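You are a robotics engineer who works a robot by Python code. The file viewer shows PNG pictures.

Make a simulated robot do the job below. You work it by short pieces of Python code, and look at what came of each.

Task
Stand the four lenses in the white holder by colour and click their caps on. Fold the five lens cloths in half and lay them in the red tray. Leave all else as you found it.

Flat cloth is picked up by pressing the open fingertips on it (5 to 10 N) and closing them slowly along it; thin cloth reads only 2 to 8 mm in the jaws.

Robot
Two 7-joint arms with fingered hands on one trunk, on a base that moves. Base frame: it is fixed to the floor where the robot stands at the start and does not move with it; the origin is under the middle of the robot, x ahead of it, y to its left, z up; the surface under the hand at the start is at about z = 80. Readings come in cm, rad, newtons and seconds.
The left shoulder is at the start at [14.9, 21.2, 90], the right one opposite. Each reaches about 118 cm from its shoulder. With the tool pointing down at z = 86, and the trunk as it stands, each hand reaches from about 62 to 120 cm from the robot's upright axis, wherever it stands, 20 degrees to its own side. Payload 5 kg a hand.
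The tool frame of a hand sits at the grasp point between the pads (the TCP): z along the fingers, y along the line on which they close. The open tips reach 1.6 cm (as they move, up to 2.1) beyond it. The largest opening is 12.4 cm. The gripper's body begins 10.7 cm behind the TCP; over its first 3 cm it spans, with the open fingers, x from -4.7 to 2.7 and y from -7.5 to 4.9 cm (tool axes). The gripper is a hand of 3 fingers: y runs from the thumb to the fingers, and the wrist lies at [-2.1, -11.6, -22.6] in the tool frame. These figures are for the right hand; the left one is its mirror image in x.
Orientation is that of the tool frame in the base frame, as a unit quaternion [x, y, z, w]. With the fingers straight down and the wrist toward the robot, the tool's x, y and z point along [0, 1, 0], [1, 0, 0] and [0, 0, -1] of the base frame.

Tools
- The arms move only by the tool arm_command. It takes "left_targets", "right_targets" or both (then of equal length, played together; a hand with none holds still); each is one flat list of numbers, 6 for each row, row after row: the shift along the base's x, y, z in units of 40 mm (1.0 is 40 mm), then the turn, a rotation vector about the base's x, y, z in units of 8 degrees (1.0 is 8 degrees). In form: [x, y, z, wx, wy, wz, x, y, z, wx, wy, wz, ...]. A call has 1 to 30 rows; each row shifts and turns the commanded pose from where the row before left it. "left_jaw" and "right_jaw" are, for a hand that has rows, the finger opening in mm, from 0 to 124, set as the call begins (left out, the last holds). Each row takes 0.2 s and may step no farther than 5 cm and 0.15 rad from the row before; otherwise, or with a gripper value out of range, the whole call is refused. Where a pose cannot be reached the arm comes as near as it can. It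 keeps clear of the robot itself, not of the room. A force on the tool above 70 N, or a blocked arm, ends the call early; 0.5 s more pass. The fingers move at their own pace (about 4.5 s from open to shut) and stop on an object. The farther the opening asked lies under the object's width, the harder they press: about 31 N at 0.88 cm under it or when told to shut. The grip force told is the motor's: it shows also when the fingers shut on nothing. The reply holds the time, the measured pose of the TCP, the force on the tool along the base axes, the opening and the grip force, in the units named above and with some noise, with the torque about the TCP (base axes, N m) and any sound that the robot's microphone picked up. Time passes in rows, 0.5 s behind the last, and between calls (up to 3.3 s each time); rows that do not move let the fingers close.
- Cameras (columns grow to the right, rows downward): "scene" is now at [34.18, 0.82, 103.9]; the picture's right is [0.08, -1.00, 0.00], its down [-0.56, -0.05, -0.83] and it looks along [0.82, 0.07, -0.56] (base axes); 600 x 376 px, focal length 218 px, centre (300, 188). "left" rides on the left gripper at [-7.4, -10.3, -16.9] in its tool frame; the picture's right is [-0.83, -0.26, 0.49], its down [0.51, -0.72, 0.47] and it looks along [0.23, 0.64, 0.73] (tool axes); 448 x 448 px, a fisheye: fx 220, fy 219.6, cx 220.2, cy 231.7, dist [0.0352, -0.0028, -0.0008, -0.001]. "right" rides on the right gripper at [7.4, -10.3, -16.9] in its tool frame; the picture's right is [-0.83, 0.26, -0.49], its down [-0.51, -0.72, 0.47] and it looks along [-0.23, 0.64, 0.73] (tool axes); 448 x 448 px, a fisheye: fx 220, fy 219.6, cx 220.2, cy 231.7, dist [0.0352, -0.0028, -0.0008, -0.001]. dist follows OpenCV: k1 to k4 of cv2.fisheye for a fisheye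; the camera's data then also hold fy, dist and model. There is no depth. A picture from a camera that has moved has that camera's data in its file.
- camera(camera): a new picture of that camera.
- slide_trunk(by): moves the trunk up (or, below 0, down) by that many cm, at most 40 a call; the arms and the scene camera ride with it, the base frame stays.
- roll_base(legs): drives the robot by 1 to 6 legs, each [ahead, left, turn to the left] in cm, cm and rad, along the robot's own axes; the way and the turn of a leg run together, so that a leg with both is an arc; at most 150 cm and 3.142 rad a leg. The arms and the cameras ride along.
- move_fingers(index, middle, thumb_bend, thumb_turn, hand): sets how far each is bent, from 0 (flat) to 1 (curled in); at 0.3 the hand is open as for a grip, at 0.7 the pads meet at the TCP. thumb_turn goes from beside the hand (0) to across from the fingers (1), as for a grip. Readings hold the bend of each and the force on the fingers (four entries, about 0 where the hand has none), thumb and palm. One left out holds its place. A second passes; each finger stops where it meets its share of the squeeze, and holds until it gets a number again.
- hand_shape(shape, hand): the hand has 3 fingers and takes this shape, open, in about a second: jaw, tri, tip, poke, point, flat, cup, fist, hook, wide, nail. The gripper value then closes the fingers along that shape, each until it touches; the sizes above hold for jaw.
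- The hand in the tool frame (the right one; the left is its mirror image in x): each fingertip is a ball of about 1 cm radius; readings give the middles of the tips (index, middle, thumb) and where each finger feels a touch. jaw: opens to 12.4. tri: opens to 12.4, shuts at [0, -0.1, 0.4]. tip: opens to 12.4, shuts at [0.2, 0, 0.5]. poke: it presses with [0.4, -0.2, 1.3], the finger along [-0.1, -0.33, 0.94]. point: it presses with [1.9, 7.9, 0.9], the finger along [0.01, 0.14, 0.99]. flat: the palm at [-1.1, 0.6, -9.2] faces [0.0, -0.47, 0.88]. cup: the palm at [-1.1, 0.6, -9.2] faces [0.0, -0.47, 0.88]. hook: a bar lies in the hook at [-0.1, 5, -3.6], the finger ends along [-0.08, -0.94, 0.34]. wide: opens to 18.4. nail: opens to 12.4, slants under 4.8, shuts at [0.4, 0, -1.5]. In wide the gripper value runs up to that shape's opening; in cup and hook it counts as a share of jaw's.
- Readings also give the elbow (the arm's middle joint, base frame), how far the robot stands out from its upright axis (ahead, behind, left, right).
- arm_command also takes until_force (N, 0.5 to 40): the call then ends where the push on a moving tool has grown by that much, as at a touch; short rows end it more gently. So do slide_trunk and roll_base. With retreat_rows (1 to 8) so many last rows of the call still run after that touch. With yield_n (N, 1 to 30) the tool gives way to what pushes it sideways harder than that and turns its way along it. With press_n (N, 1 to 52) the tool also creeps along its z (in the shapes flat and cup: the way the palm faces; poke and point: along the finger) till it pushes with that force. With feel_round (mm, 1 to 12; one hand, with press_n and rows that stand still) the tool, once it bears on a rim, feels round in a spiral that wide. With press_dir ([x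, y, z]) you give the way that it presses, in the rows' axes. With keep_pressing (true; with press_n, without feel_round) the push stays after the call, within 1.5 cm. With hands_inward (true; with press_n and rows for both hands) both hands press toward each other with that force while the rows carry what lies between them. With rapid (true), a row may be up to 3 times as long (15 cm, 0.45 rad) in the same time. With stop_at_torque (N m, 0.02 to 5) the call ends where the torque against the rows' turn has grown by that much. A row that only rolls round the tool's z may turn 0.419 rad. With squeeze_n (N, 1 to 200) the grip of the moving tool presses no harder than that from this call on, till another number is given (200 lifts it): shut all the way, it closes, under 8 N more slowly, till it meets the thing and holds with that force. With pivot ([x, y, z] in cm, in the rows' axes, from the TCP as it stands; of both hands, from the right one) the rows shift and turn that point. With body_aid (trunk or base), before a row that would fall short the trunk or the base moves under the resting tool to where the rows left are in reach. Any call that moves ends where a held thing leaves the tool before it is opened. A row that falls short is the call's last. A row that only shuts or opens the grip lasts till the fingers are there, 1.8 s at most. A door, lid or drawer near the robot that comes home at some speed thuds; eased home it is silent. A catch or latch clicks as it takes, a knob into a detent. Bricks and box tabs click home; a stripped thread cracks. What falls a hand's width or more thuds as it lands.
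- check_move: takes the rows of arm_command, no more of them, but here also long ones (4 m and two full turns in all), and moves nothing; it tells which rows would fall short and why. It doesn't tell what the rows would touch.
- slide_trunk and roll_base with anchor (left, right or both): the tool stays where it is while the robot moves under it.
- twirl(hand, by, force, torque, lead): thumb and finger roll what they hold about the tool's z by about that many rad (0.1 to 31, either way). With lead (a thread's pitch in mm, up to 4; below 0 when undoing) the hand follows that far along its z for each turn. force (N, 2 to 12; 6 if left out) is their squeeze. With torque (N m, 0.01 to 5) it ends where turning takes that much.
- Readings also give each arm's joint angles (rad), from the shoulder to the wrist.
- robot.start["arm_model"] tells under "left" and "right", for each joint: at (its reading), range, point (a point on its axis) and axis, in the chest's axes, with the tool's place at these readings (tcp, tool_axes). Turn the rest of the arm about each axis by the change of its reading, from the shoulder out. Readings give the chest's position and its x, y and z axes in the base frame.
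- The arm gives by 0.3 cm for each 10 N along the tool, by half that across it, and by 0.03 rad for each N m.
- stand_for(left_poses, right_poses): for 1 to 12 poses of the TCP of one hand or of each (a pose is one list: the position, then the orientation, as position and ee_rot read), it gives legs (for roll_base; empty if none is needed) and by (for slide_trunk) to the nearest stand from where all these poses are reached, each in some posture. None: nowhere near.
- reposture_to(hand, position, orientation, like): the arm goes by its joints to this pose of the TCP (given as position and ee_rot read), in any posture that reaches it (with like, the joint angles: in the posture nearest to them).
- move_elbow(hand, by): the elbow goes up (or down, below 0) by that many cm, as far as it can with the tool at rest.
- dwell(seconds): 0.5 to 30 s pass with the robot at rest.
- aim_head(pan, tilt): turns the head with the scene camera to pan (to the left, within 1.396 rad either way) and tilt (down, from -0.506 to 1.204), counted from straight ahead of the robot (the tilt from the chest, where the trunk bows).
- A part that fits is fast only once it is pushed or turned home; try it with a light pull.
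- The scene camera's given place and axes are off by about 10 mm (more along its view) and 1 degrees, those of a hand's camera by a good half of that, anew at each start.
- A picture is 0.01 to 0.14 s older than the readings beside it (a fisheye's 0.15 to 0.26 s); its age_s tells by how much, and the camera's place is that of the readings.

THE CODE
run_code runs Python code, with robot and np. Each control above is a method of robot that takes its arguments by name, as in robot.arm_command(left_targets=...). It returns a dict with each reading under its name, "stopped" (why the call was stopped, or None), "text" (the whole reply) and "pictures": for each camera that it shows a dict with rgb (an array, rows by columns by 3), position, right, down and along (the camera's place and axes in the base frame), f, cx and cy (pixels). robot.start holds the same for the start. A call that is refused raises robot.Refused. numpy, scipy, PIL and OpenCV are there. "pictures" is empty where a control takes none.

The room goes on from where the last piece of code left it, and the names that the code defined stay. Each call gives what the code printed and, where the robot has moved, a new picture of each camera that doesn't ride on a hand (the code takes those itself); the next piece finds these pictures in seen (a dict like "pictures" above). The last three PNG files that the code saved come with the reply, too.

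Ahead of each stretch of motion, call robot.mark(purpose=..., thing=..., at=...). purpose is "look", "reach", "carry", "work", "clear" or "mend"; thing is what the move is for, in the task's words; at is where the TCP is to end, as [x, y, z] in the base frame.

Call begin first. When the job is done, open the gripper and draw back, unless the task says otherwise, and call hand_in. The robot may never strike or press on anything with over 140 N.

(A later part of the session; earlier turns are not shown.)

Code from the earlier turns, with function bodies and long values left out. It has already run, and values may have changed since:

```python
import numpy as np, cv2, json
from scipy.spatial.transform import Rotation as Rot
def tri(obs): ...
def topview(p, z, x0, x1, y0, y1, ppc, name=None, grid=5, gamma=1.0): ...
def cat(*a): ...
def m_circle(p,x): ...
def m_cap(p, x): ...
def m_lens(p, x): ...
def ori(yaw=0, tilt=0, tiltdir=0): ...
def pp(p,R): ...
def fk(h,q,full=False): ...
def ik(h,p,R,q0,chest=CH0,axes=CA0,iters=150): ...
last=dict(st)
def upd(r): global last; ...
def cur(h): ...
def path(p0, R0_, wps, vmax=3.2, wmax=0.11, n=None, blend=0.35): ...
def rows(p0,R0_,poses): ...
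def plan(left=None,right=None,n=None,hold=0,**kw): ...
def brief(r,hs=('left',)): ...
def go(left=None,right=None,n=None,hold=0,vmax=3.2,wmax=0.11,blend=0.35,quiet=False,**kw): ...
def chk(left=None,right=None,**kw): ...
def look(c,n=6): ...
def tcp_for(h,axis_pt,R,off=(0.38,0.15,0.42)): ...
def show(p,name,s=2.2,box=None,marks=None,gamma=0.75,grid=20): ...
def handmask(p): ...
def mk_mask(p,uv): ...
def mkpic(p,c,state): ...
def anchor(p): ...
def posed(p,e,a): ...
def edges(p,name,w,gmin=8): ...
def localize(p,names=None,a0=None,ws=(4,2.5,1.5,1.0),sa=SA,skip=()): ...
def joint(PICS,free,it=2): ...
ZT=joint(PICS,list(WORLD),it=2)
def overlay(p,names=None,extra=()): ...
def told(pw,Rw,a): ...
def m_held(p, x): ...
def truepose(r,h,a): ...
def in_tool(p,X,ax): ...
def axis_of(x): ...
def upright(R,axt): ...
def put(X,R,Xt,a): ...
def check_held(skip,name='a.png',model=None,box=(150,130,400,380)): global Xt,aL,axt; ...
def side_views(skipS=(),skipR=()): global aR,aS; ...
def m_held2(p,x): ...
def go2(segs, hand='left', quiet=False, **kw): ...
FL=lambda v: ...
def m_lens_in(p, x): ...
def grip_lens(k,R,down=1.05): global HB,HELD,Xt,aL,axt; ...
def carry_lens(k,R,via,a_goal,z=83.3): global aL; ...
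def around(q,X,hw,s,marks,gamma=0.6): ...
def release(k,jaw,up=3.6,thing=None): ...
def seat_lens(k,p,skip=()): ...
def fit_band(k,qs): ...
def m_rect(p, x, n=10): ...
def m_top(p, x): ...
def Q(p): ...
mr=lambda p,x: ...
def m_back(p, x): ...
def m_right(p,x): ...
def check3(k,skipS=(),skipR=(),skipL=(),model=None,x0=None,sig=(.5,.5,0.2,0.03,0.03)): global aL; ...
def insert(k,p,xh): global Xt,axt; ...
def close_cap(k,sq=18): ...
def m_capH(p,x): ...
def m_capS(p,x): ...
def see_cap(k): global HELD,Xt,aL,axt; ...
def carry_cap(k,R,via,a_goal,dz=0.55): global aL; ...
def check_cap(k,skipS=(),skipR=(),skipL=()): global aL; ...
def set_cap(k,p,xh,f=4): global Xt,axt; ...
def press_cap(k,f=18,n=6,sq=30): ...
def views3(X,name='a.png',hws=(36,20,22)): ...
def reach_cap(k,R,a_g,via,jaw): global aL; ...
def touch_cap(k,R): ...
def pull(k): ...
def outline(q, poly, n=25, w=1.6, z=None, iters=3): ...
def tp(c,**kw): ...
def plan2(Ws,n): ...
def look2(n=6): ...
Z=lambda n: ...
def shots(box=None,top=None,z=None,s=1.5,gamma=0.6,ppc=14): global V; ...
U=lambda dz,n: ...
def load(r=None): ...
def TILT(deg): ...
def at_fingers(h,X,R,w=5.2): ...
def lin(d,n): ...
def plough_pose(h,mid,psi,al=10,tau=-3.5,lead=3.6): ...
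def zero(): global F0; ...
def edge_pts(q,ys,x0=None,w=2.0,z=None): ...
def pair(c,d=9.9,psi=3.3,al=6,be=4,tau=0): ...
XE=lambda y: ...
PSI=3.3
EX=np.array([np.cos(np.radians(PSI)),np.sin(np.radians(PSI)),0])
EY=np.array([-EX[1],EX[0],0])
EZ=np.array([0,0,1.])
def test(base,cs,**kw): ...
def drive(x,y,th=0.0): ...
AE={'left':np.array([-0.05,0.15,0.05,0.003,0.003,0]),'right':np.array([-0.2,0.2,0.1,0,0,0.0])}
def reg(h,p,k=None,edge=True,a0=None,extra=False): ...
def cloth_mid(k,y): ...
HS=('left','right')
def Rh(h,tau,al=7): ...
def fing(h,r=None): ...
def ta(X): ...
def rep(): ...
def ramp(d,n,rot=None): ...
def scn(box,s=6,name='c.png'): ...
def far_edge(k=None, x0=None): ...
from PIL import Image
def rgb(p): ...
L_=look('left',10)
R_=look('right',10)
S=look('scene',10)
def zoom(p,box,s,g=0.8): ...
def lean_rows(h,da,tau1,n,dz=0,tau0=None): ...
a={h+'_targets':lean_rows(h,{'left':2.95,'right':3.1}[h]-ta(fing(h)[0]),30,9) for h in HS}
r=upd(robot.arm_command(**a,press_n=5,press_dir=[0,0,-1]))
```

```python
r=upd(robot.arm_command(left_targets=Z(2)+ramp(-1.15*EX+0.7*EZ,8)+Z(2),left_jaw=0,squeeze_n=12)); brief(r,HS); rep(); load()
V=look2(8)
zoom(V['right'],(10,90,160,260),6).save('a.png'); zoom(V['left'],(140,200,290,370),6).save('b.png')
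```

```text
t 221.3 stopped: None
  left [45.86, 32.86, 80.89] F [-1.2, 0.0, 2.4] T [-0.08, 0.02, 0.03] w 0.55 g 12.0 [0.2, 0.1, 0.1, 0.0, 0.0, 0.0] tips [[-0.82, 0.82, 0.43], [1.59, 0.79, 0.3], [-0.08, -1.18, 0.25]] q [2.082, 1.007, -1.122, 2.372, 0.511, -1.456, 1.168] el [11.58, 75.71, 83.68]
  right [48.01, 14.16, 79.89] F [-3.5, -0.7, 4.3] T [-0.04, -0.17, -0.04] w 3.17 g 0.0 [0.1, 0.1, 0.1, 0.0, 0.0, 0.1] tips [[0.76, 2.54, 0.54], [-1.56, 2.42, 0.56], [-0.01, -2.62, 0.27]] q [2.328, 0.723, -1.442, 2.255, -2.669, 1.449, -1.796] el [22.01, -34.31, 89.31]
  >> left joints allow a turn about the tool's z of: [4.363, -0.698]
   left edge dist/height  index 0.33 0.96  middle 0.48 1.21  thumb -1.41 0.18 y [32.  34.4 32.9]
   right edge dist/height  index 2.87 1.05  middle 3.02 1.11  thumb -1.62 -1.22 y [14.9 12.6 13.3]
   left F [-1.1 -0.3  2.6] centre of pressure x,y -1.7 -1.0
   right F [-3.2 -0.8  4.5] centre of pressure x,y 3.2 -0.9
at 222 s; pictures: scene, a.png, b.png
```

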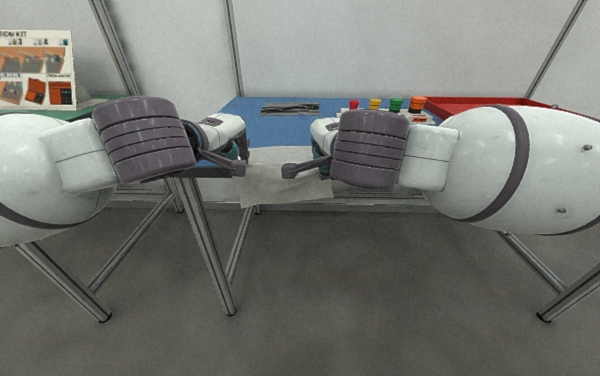

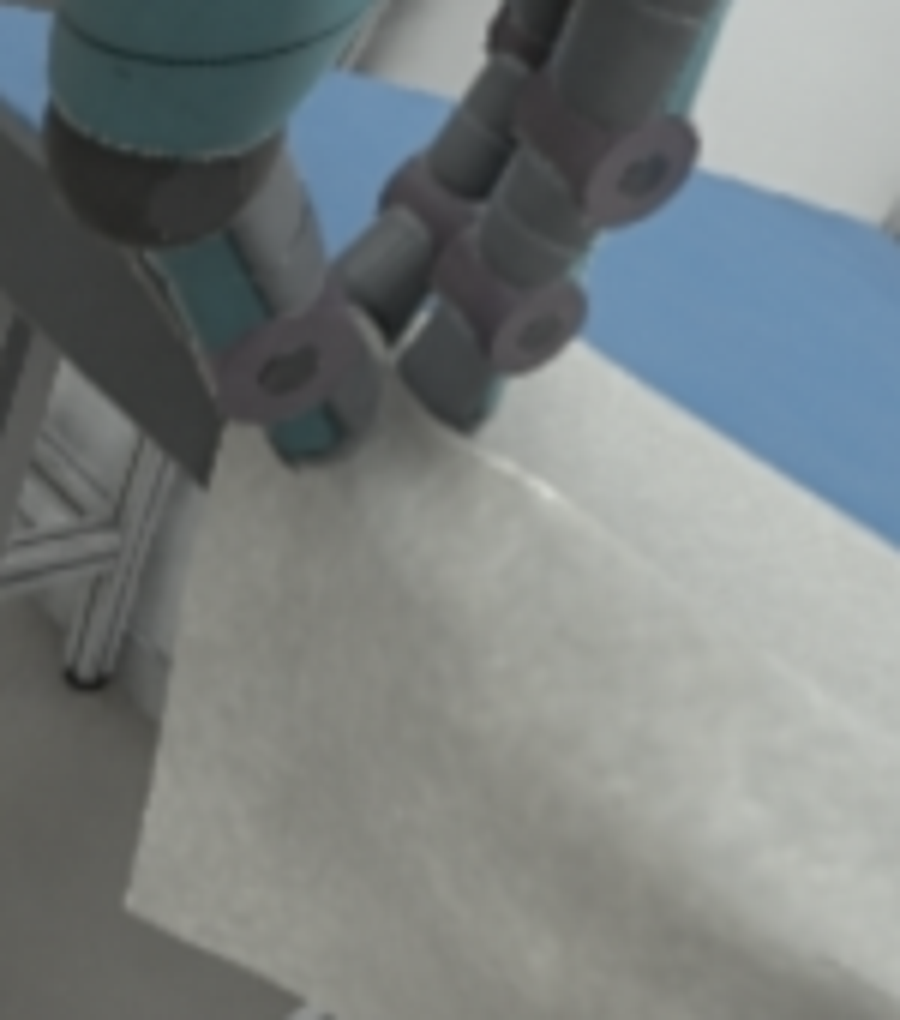

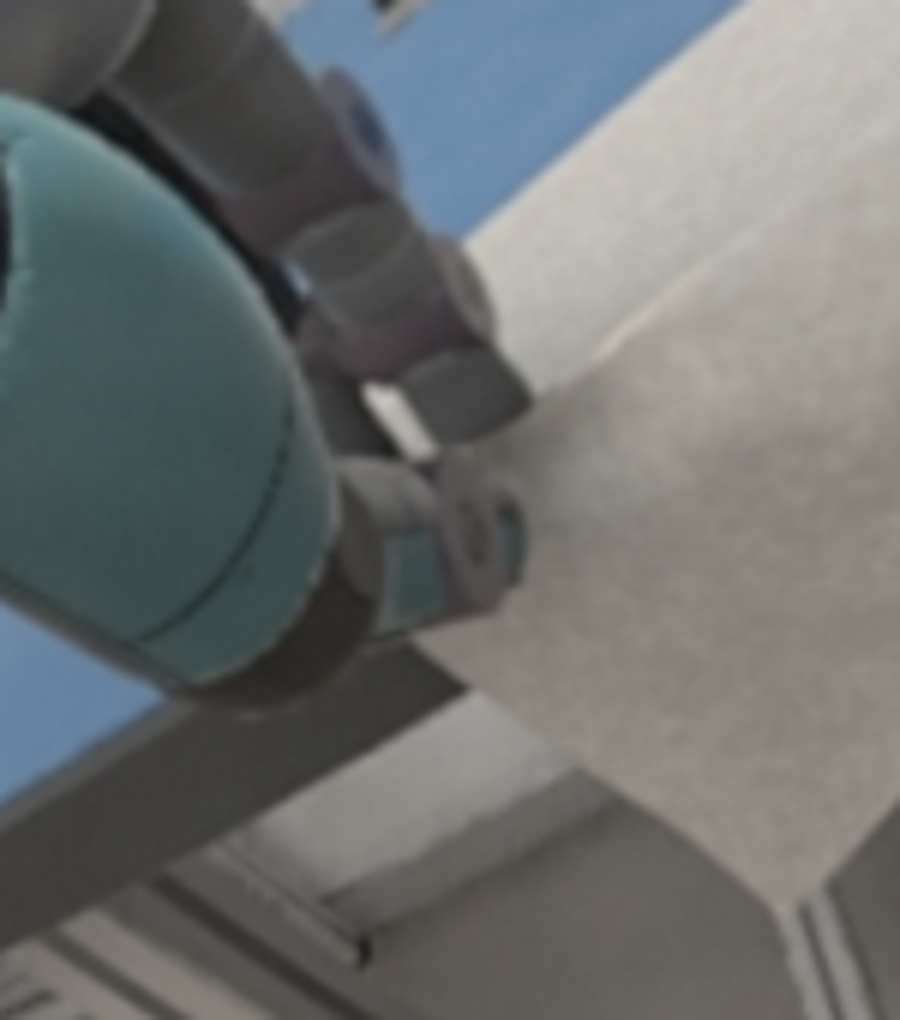

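```python
r=upd(robot.arm_command(right_targets=Z(2)+ramp(-1.0*EX+0.65*EZ,8)+Z(2),right_jaw=0,squeeze_n=12)); brief(r,HS); rep(); load()
V=look2(8)
zoom(V['left'],(290,90,440,260),6).save('a.png'); zoom(V['right'],(150,200,300,370),6).save('b.png')
```

```text
t 225.2 stopped: None
  left [45.86, 32.86, 80.93] F [-1.3, 0.5, 3.6] T [-0.05, 0.02, 0.03] w 0.26 g 11.3 [0.0, 0.1, 0.0, 0.0, 0.0, 0.0] tips [[-0.93, 0.74, 0.54], [1.61, 0.55, 0.35], [-0.12, -1.22, 0.21]] q [2.082, 1.007, -1.122, 2.372, 0.511, -1.457, 1.168] el [11.59, 75.7, 83.79]
  right [47.0, 14.06, 80.49] F [-4.0, -0.1, 1.2] T [0.07, -0.1, -0.1] w 1.17 g 12.0 [2.9, 0.1, 0.0, 0.0, 0.0, 0.1] tips [[0.78, 0.86, 0.27], [-1.45, 1.2, 0.28], [0.13, -1.37, 0.22]] q [2.335, 0.728, -1.433, 2.276, -2.651, 1.468, -1.791] el [21.88, -34.49, 89.6]
  >> right joints allow a turn about the tool's z of: [5.061, -1.047]
   left edge dist/height  index 0.31 0.86  middle 0.30 1.09  thumb -1.47 0.24 y [31.9 34.5 32.9]
   right edge dist/height  index 0.28 1.05  middle 0.81 1.34  thumb -1.60 0.03 y [14.5 12.4 13.5]
   left F [-1.2  0.2  3.8] centre of pressure x,y -1.1 -0.1
   right F [-3.7 -0.2  1.4] centre of pressure x,y 5.8 4.5
at 225 s; pictures: scene, a.png, b.png
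```

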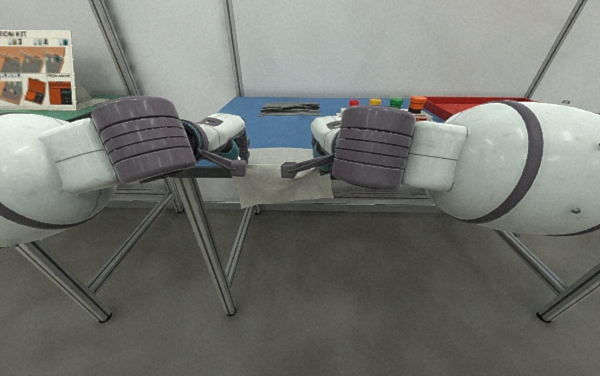

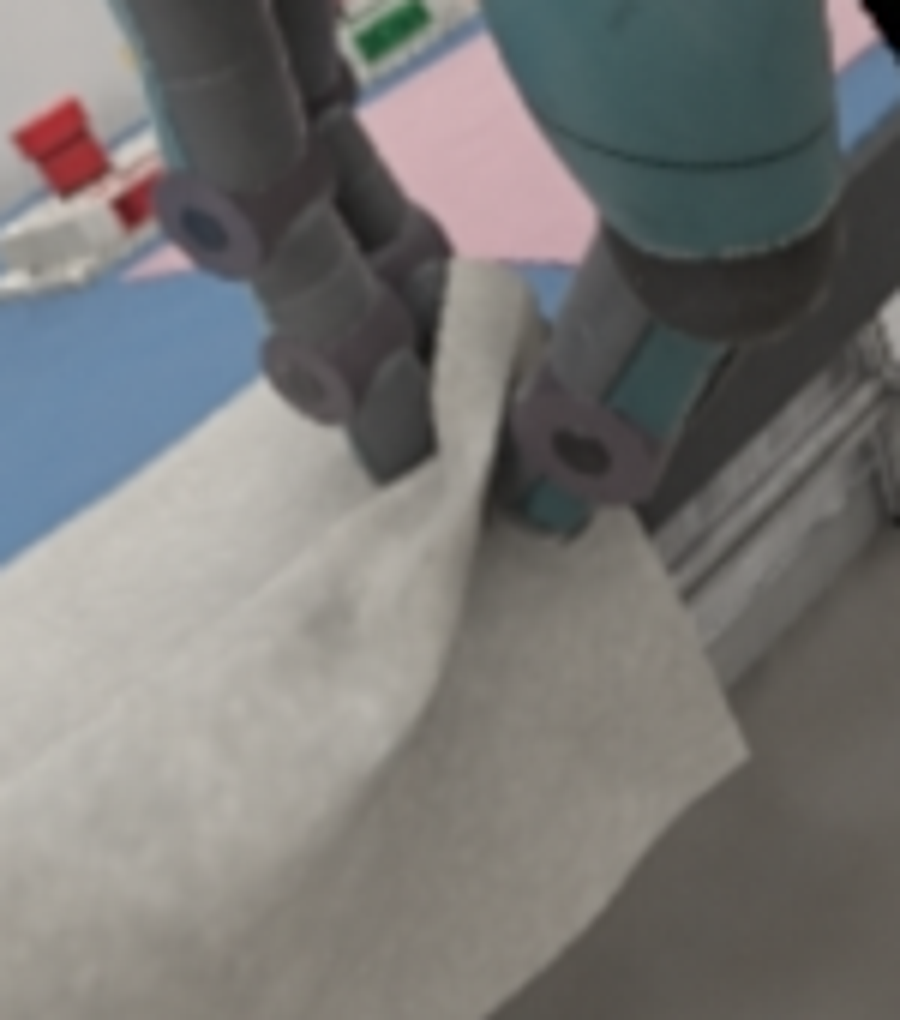

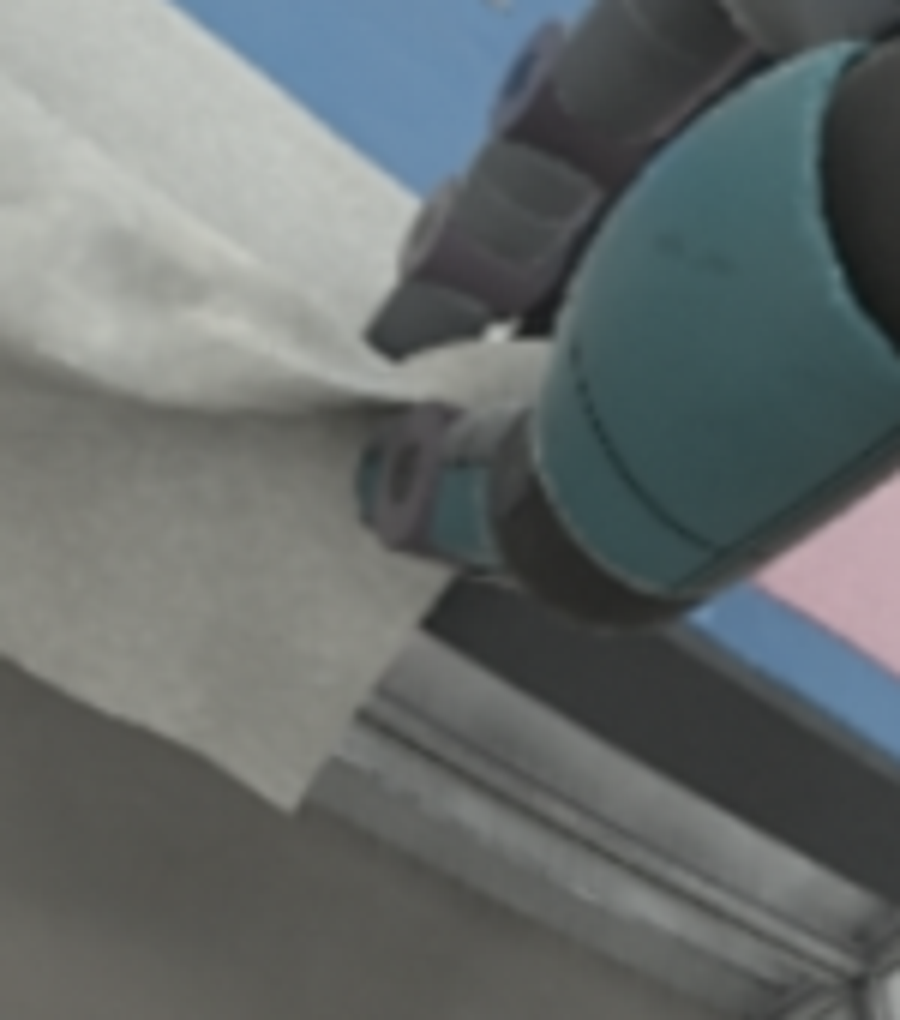

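```python
robot.mark(purpose='carry',thing='white lens cloth',at=[46.4,23.5,99])
t=ramp(4*EZ-0.3*EX,5,rot=(0,6,0))
r=upd(robot.arm_command(left_targets=t,right_targets=t,squeeze_n=16)); brief(r,HS); rep(); load()
shots()
```

```text
t 226.7 stopped: None
  left [45.62, 32.78, 84.76] F [0.3, 0.0, -0.1] T [-0.04, 0.01, -0.03] w 0.0 g 16.1 [0.0, 0.0, 0.1, 0.0, 0.0, 0.0] tips [[-1.01, 0.6, 0.56], [1.69, 0.51, 0.27], [-0.11, -1.14, 0.34]] q [2.189, 0.976, -1.077, 2.311, 0.74, -1.524, 1.1] el [13.3, 74.81, 86.51]
  right [46.81, 14.07, 84.41] F [-0.5, 0.6, -0.2] T [-0.03, -0.07, -0.07] w 0.86 g 16.7 [0.0, 0.0, 0.1, 0.0, 0.0, 0.1] tips [[0.78, 0.78, 0.45], [-1.61, 0.99, 0.3], [-0.03, -1.21, 0.19]] q [2.409, 0.709, -1.36, 2.22, -2.428, 1.497, -1.857] el [22.41, -33.81, 92.4]
  >> left joints allow a turn about the tool's z of: [4.189, -1.571]
  >> right joints allow a turn about the tool's z of: [5.061, -0.873]
   left edge dist/height  index -0.10 4.52  middle 0.01 4.90  thumb -1.67 4.09 y [31.8 34.5 32.8]
   right edge dist/height  index 0.10 4.69  middle 0.49 5.01  thumb -1.73 4.17 y [14.5 12.2 13.4]
   left F [ 0.4 -0.3  0.1] centre of pressure x,y -11.1 2.8
   right F [-0.2  0.5  0. ] centre of pressure x,y 0.6 -9.4
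at 227 s; pictures: scene, a.png
```

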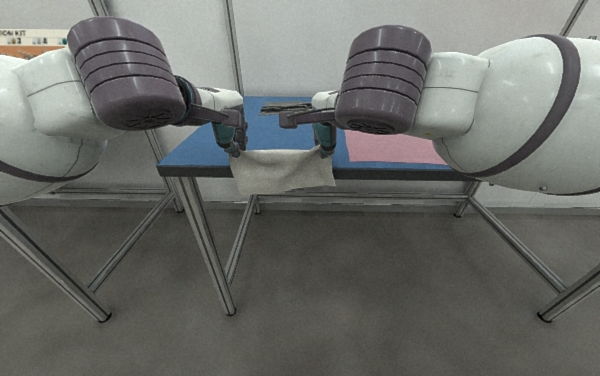

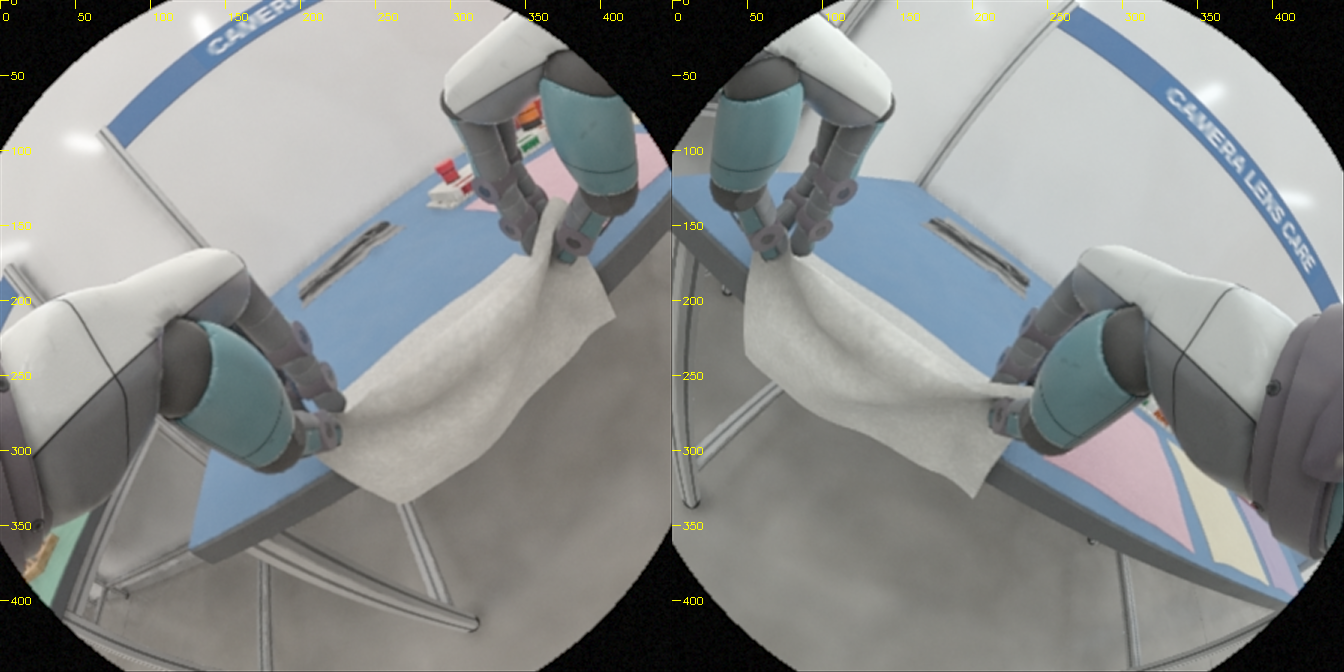

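```python
V=look2(10)
zoom(V['right'],(20,110,140,260),7).save('a.png'); zoom(V['left'],(160,220,280,350),7).save('b.png'); scn((215,115,355,205),8)
```

```text
at 227 s; pictures: a.png, b.png, c.png
```

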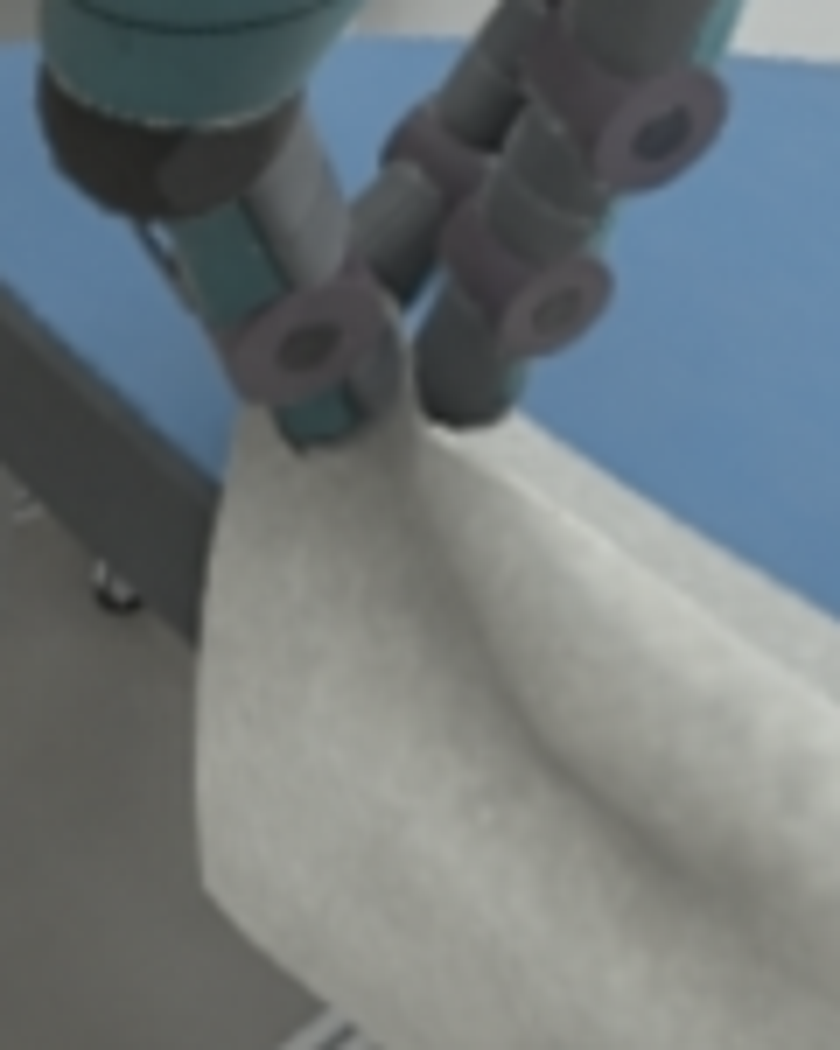

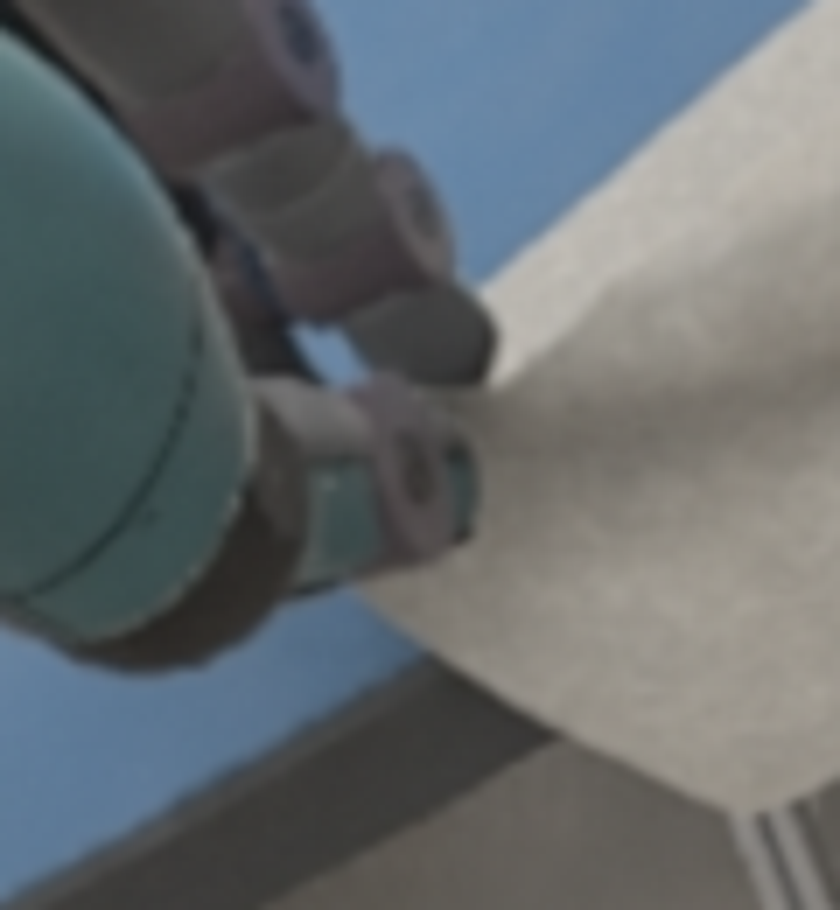

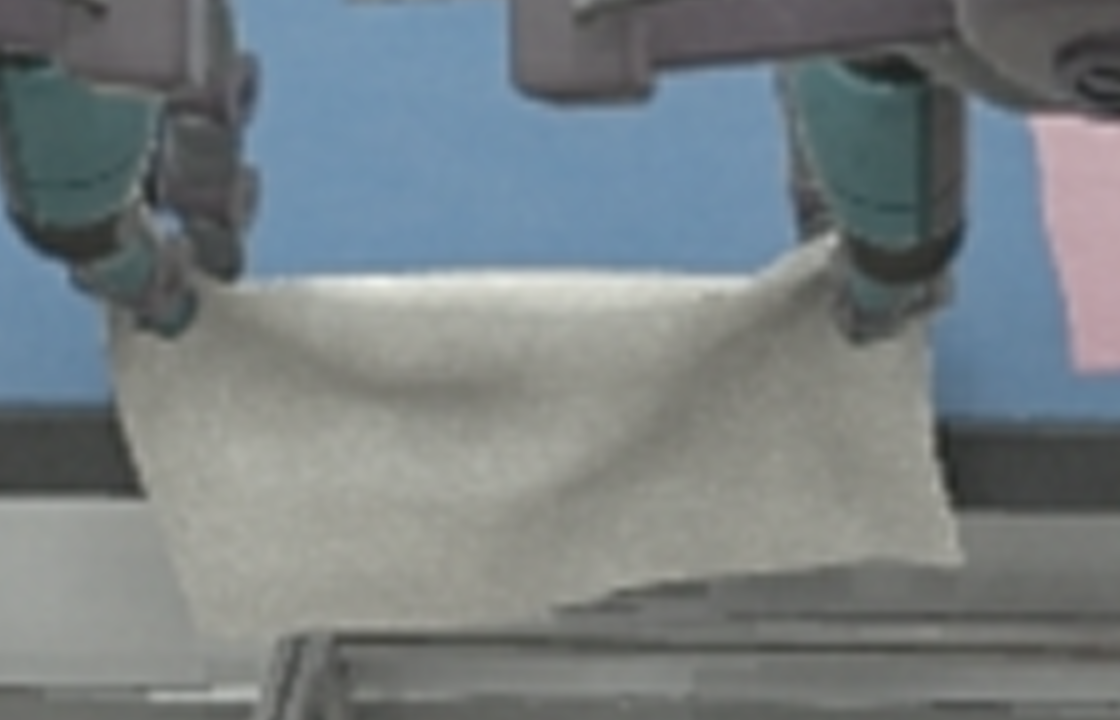

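```python
for base in ([-12,-54],[-6,-54]):
    test(base,[([base[0]+80,base[1]+3,100],15),([95,-60,100],15),([110,-63.5,95],10),([104,-63.5,88],15),([99,-63.5,84],20),([99,-43.5,84],20),([88,-63.5,84],12)],d=9.4,al=7,be=0)
```

```text
base [-12, -54]
   [68, -51, 100] 15  | l [ 2.45  0.74 -1.    1.99  1.04 -1.73  0.98] err 0.0 0.00 el [40. -3. 95.] | r [ 2.62  0.7  -1.23  1.94 -2.    1.54 -2.14] err 0.0 0.00 el [  40. -104.  101.]
   [95, -60, 100] 15  | l [ 2.5   0.31 -1.13  1.13  0.87 -1.38  0.66] err 0.0 0.00 el [ 49. -22.  98.] | r [ 2.56  0.51 -1.26  1.13 -2.    1.21 -2.7 ] err 0.0 0.00 el [ 45. -95. 100.]
   [110, -63.5, 95] 10  | l [ 2.6  -0.13 -1.37  0.13  1.24 -1.    0.24] err 4.0 0.05 el [ 49. -37. 101.] | r [ 2.67  0.24 -1.81  0.48 -1.45  0.87 -2.97] err 3.0 0.12 el [ 49. -83. 102.]
   [104, -63.5, 88] 15  | l [ 2.56 -0.19 -1.36  0.06  1.2  -0.97  0.22] err 3.0 0.08 el [ 48. -45. 100.] | r [ 2.67  0.41 -1.87  0.84 -1.53  0.76 -2.82] err 0.0 0.00 el [ 46. -91. 103.]
   [99, -63.5, 84] 20  | l [ 2.53 -0.21 -1.31  0.06  1.1  -0.99  0.25] err 7.7 0.20 el [ 48. -46.  99.] | r [ 2.74  0.57 -2.01  1.22 -1.82  0.62 -2.42] err 0.0 0.00 el [ 42. -98. 104.]
   [99, -43.5, 84] 20  | l [ 2.53  0.05 -1.09  0.06  1.14 -1.01 -0.11] err 9.0 0.24 el [ 50. -34. 100.] | r [ 2.73  0.28 -2.    1.14 -1.93  0.72 -2.16] err 0.0 0.00 el [ 47. -85. 105.]
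   [88, -63.5, 84] 12  | l [ 2.58 -0.23 -1.07  0.06  0.93 -1.31  0.22] err 11.7 0.33 el [ 47. -47. 102.] | r [ 2.86  0.7  -2.04  1.52 -1.79  0.79 -2.34] err 0.0 0.00 el [  38. -104.  107.]
base [-6, -54]
   [74, -51, 100] 15  | l [ 2.45  0.74 -1.    1.99  1.04 -1.73  0.98] err 0.0 0.00 el [46. -3. 95.] | r [ 2.62  0.7  -1.23  1.94 -2.    1.54 -2.14] err 0.0 0.00 el [  46. -104.  101.]
   [95, -60, 100] 15  | l [ 2.49  0.39 -1.12  1.36  0.88 -1.48  0.76] err 0.0 0.00 el [ 54. -18.  97.] | r [ 2.56  0.61 -1.25  1.37 -2.01  1.27 -2.58] err 0.0 0.00 el [  49. -100.   99.]
   [110, -63.5, 95] 10  | l [ 2.55  0.01 -1.13  0.49  0.93 -1.19  0.4 ] err 0.0 0.00 el [ 56. -36. 100.] | r [ 2.66  0.32 -1.64  0.63 -1.57  1.   -2.97] err 0.5 0.02 el [ 53. -87. 104.]
   [104, -63.5, 88] 15  | l [ 2.38  0.27 -1.2   1.12  0.79 -1.26  0.74] err 0.0 0.00 el [ 56. -23.  92.] | r [ 2.66  0.57 -1.75  1.16 -1.77  0.85 -2.61] err 0.0 0.00 el [ 49. -98. 102.]
   [99, -63.5, 84] 20  | l [ 2.3   0.39 -1.24  1.42  0.66 -1.28  0.92] err 0.0 0.00 el [ 54. -18.  89.] | r [ 2.67  0.71 -1.81  1.45 -2.03  0.78 -2.32] err 0.0 0.00 el [  46. -104.  101.]
   [99, -43.5, 84] 20  | l [ 2.26  0.7  -1.18  1.51  0.79 -1.15  0.74] err 0.0 0.00 el [48. -5. 88.] | r [ 2.66  0.41 -1.8   1.38 -2.14  0.91 -2.07] err 0.0 0.00 el [ 52. -91. 102.]
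   [88, -63.5, 84] 12  | l [ 2.31  0.47 -1.21  1.68  0.8  -1.5   1.01] err 0.0 0.00 el [ 53. -14.  89.] | r [ 2.75  0.83 -1.82  1.72 -1.94  0.96 -2.28] err 0.0 0.00 el [  41. -108.  102.]
at 227 s; pictures: none, as the robot has not moved
```

```python
def cen(): return (cur('left')[0]+cur('right')[0])/2
def both_to(c,tau,d=None,al=7,be=0,psi=None):
    # waypoints for both hands that keep their present offsets from the middle
    out={}
    P=pair(c,d=9.4 if d is None else d,psi=PSI if psi is None else psi,al=al,be=be,tau=tau)
    return P
c=cen(); d0=np.linalg.norm(cur('left')[0]-cur('right')[0])/2; print(c,d0)
P1=both_to(c+[0.5,0,8],19,d0+0.1); P2=both_to(c+[4,0,14.5],15,d0+0.3)
r=go(left=[P1['left'],P2['left']],right=[P1['right'],P2['right']],vmax=2.2)
shots(); scn((200,60,400,200),6)
```

```text
[46.215 23.425 84.585] 9.375535984678423
t 228.9 stopped: None
  left [49.73, 33.13, 99.13] F [0.3, -2.5, -0.1] T [-0.09, -0.02, -0.02] w 0.0 g 16.5 [0.1, 0.0, 0.0, 0.1, 0.0, 0.1] tips [[-1.01, 0.6, 0.56], [1.69, 0.51, 0.27], [-0.11, -1.14, 0.34]] q [2.421, 0.822, -0.988, 1.984, 1.049, -1.669, 0.901] el [18.5, 70.0, 94.03]
  right [50.82, 13.84, 99.09] F [-0.4, 3.1, -0.3] T [-0.01, -0.04, -0.03] w 0.57 g 16.1 [0.0, 0.1, 0.0, 0.0, 0.0, 0.0] tips [[0.78, 0.78, 0.45], [-1.62, 0.93, 0.29], [0.09, -0.97, 0.17]] q [2.597, 0.611, -1.234, 1.895, -2.053, 1.552, -2.11] el [23.5, -30.0, 100.8]
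  >> left joints allow a turn about the tool's z of: [2.967, -1.222]
  >> right joints allow a turn about the tool's z of: [1.396, -0.698]
at 229 s; pictures: scene, a.png, c.png
```

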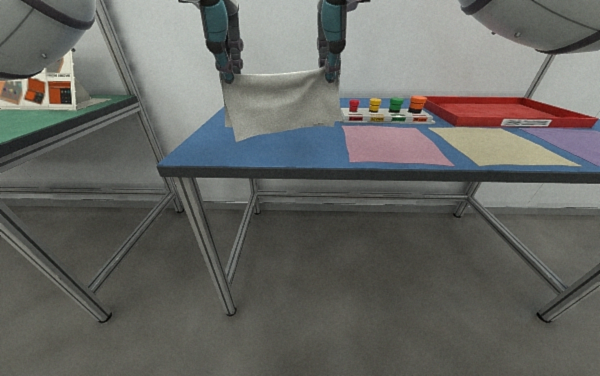

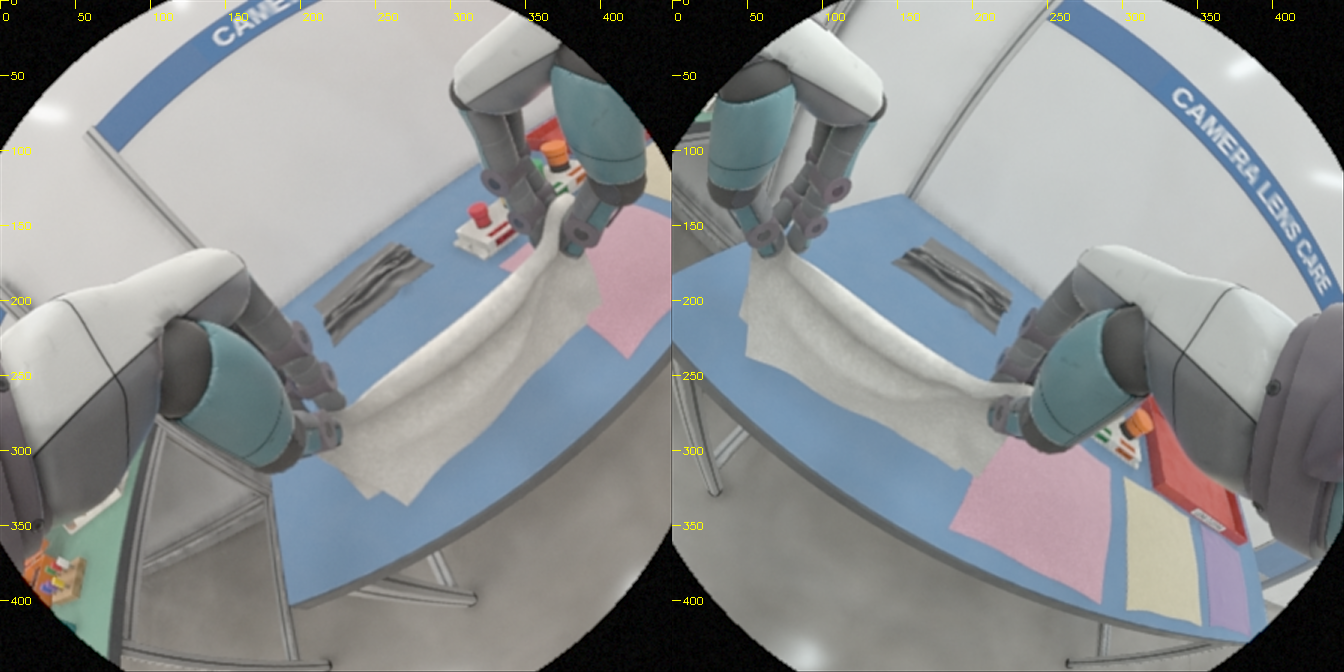

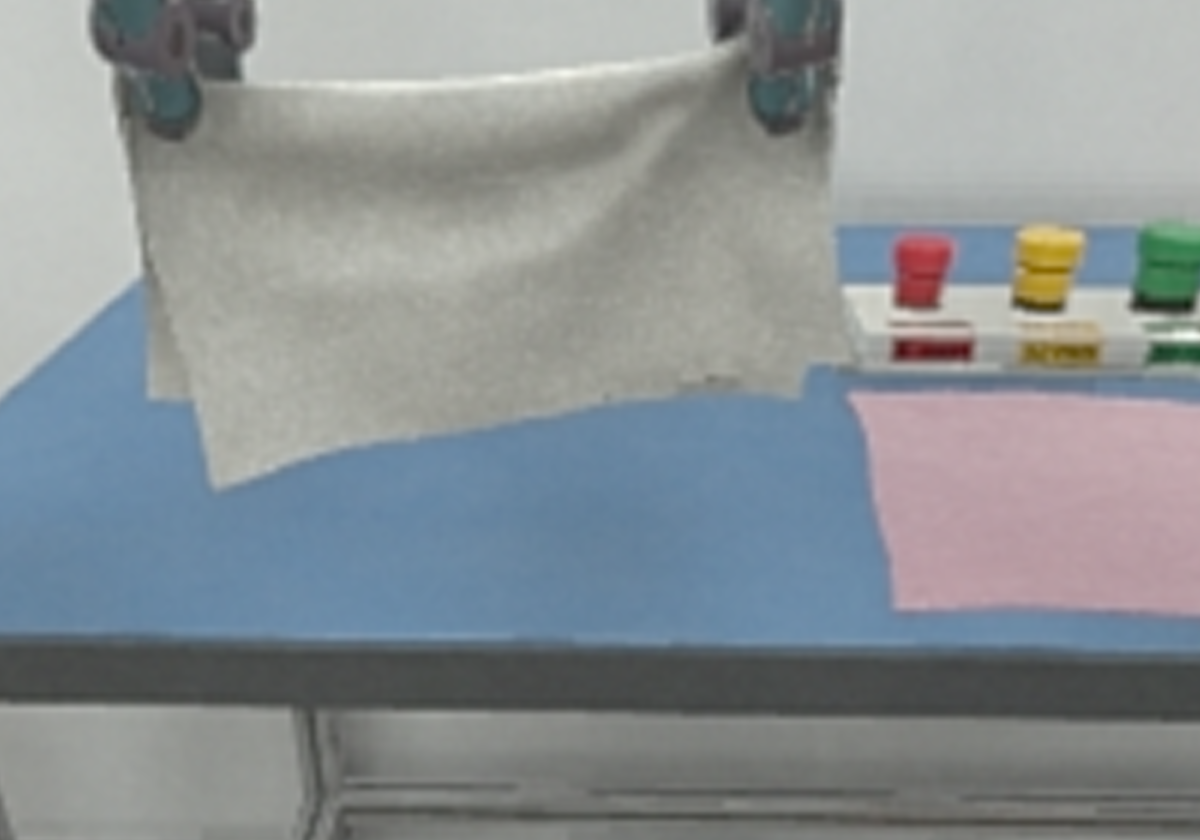

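```python
robot.mark(purpose='carry',thing='white lens cloth',at=[74.5,-50.5,99])
r=upd(robot.arm_command(left_targets=lin(-0.25*EY,1),right_targets=lin(0.25*EY,1))); brief(r,HS)
r=drive(-7,-57)
shots(); scn((150,40,500,220),4)
```

```text
t 230.0 stopped: None
  left [49.7, 32.88, 99.08] F [0.2, 0.0, -0.2] T [-0.06, -0.01, -0.03] w 0.0 g 16.2 [0.0, 0.1, 0.0, 0.0, 0.0, 0.1] tips [[-1.01, 0.6, 0.56], [1.69, 0.51, 0.27], [-0.11, -1.14, 0.34]] q [2.419, 0.819, -0.988, 1.988, 1.045, -1.672, 0.904] el [18.59, 69.9, 94.01]
  right [50.81, 14.0, 99.09] F [-0.7, 0.3, -0.4] T [0.0, -0.14, -0.02] w 0.57 g 15.8 [0.0, 0.1, 0.0, 0.1, 0.1, 0.1] tips [[0.78, 0.78, 0.45], [-1.62, 0.93, 0.29], [0.09, -0.97, 0.17]] q [2.597, 0.607, -1.236, 1.895, -2.054, 1.552, -2.105] el [23.59, -29.9, 100.81]
  >> left joints allow a turn about the tool's z of: [2.967, -1.222]
  >> right joints allow a turn about the tool's z of: [1.396, -0.698]
t 237.2 stopped: None
  left [73.53, -40.99, 99.09] F [0.3, 0.0, -0.3] T [-0.06, -0.01, -0.03] w 0.0 g 16.1 [0.0, 0.0, 0.0, 0.0, 0.0, 0.1] tips [[-1.01, 0.6, 0.56], [1.69, 0.51, 0.27], [-0.11, -1.14, 0.34]] q [2.419, 0.819, -0.988, 1.988, 1.045, -1.67, 0.906] el [42.6, -3.81, 94.01]
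  right [74.57, -59.81, 99.06] F [-0.5, 0.3, -0.1] T [0.01, -0.05, -0.01] w 0.57 g 16.1 [0.0, 0.0, 0.1, 0.1, 0.0, 0.0] tips [[0.78, 0.78, 0.45], [-1.62, 0.93, 0.29], [0.09, -0.97, 0.17]] q [2.597, 0.607, -1.236, 1.895, -2.056, 1.552, -2.105] el [47.2, -103.59, 100.79]
[-7.23, -57.54, -0.004] [87.0, 30.0, 63.0, 54.0]
at 238 s; pictures: scene, a.png, c.png
```

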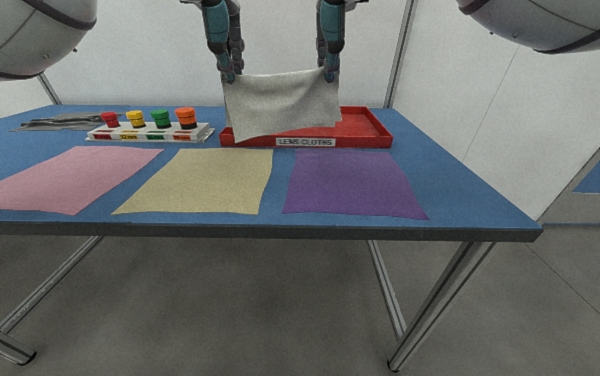

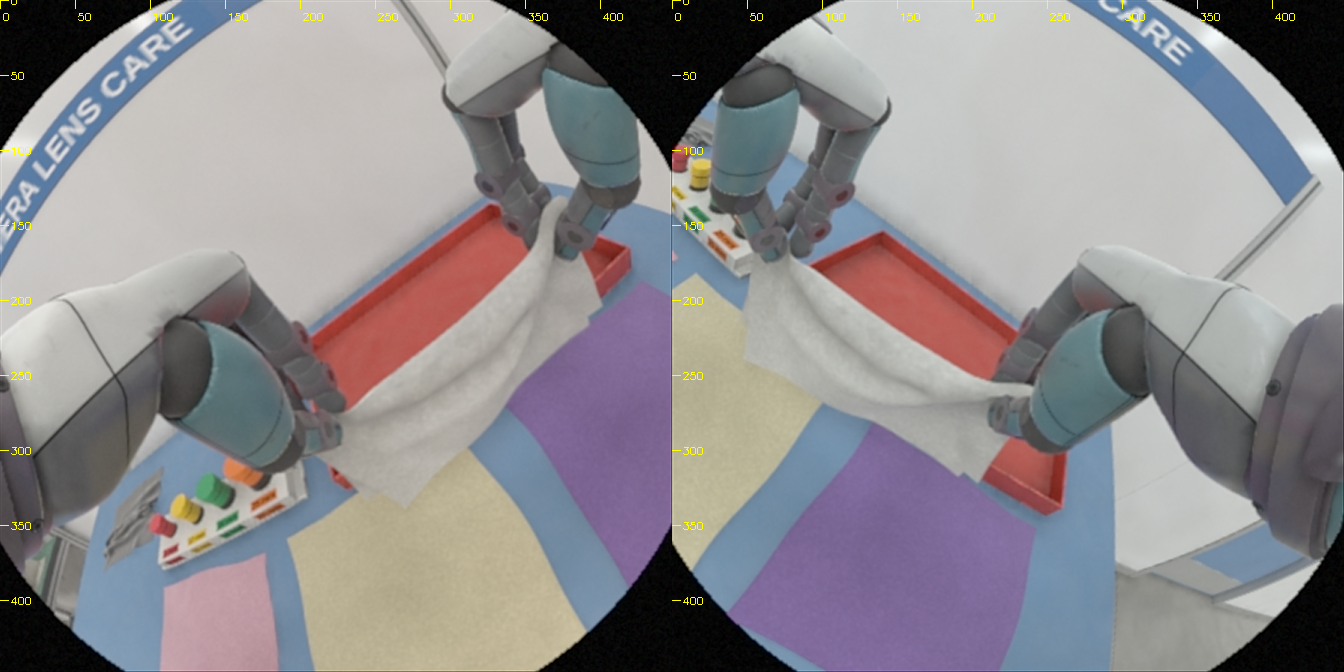

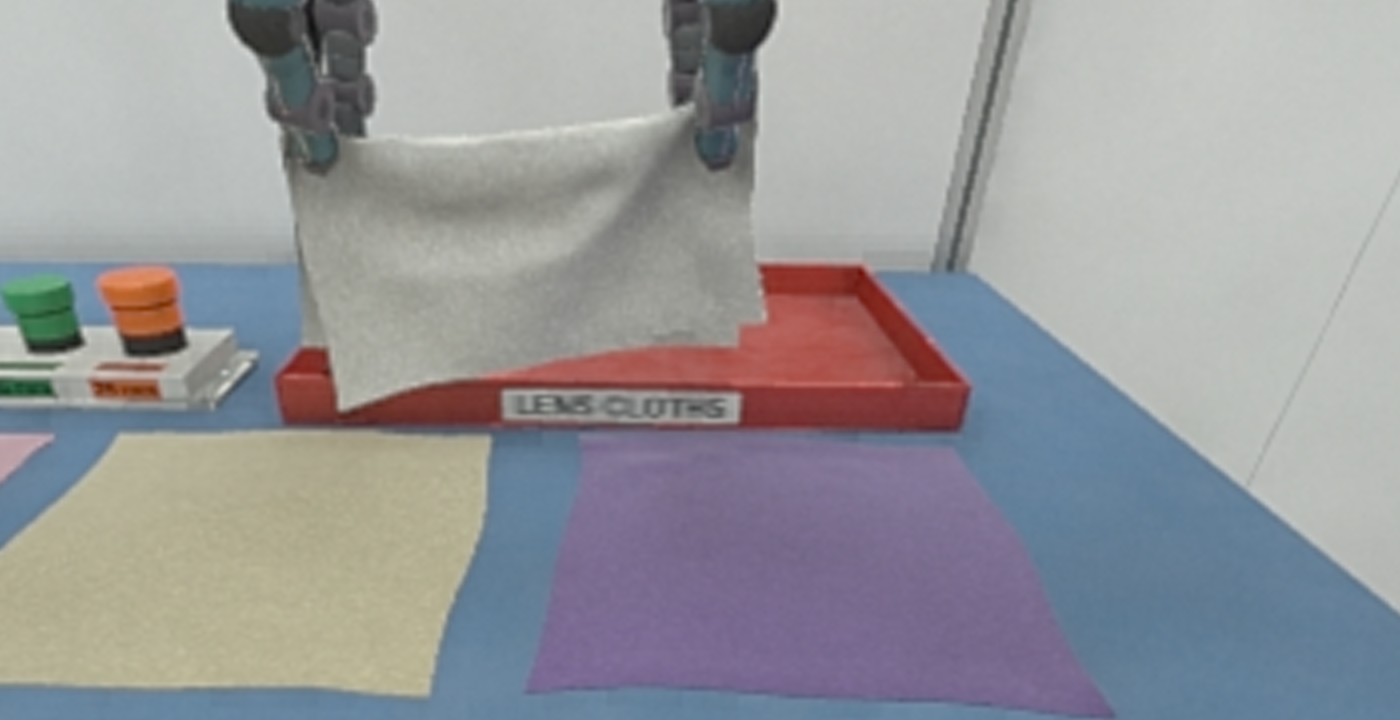

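```python
import cv2
TR=np.array([[80.3,-31.6],[111.1,-29.9],[113.7,-75.7],[82.9,-77.4]])
V=look2(8)
ims=[topview(Q(V[h]),ZT+3.5,70,120,-85,-22,12,gamma=0.8) for h in HS]
Image.fromarray(np.hstack(ims)).save('b.png')
S=look('scene',8)
Image.fromarray(topview(S,ZT+3.5,70,120,-85,-22,12,gamma=0.8)).save('c.png')
```

```text
at 238 s; pictures: b.png, c.png
```

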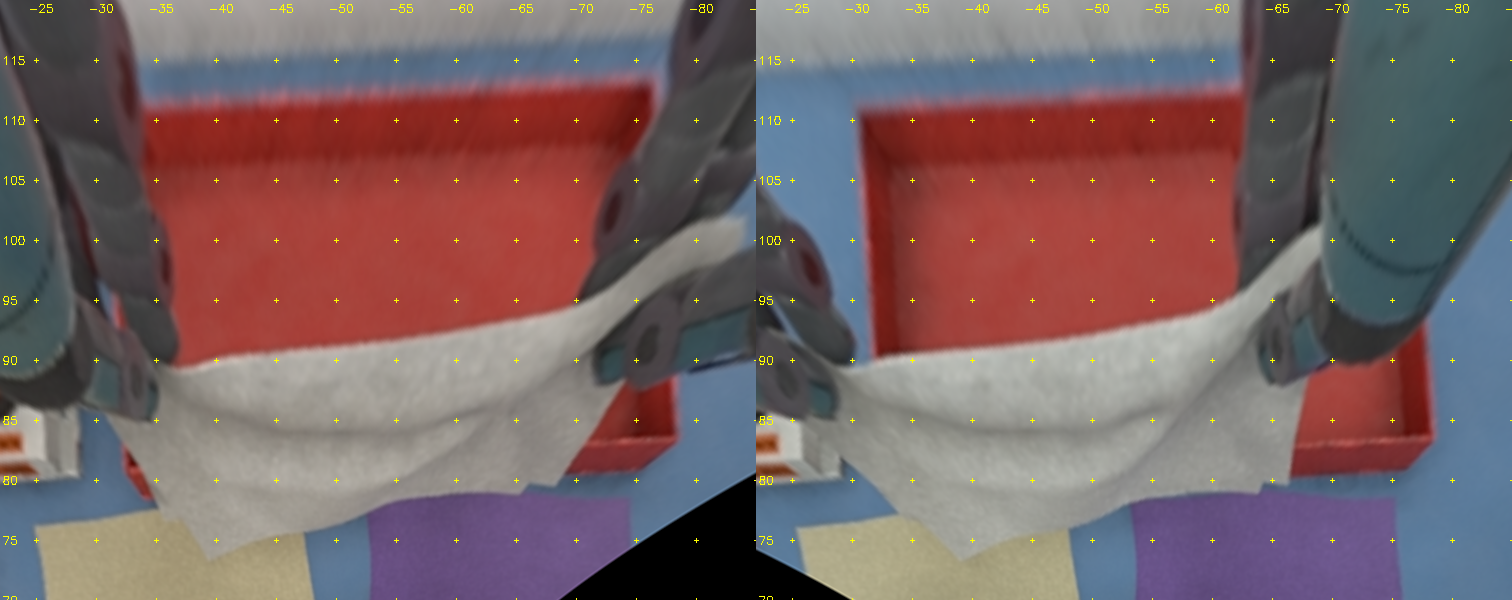

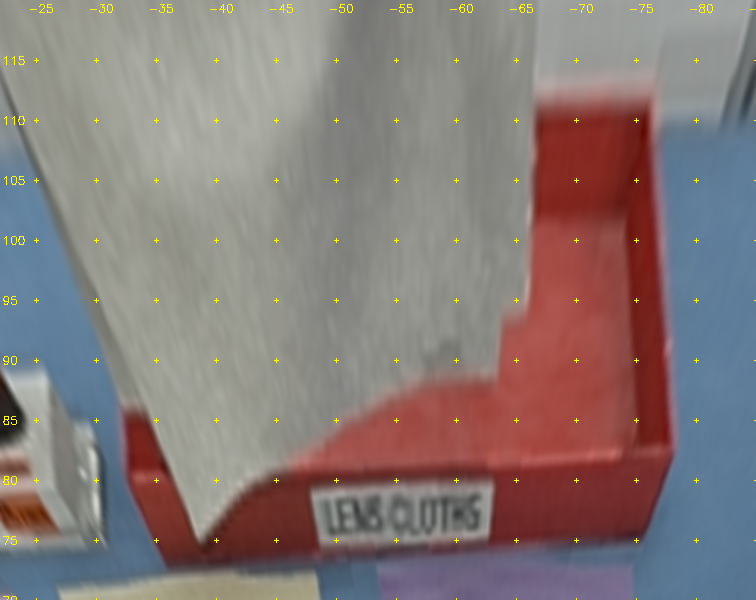

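```python
QL,QR=Q(V['left']),Q(V['right'])
c=cen()+(AE['left'][:3]+AE['right'][:3])/2
for n,l,r_ in(('near-left',(270.7,338),(49.3,236.7)),('far-left',(248,332.7),(44.7,210.7)),('near-right',(391.3,214.7),(192.7,316)),('far-right',(401.3,204.7),(203.3,321.3))):
    X,e=tri([(QL,*l),(QR,*r_)]); d=X-c; print(n,X.round(1),'rel',np.round([d@EX,d@EY,d[2]],1),e)
```

```text
near-left [ 72.3 -40.2  86. ] rel [ -1.4  10.5 -13.4] [array([-0.4, -0.9]), array([-0.7,  0.6])]
far-left [ 72.  -39.3  90.6] rel [-1.6 11.5 -8.8] [array([-0.3, -0.8]), array([-0.6,  0.6])]
near-right [ 76.4 -62.9  87.6] rel [  1.3 -12.4 -11.7] [array([-0., -0.]), array([-0.,  0.])]
far-right [ 75.3 -64.   89.4] rel [  0.3 -13.4 -10. ] [array([-0.1, -0.2]), array([-0.1,  0.2])]
at 238 s; pictures: none, as the robot has not moved
```

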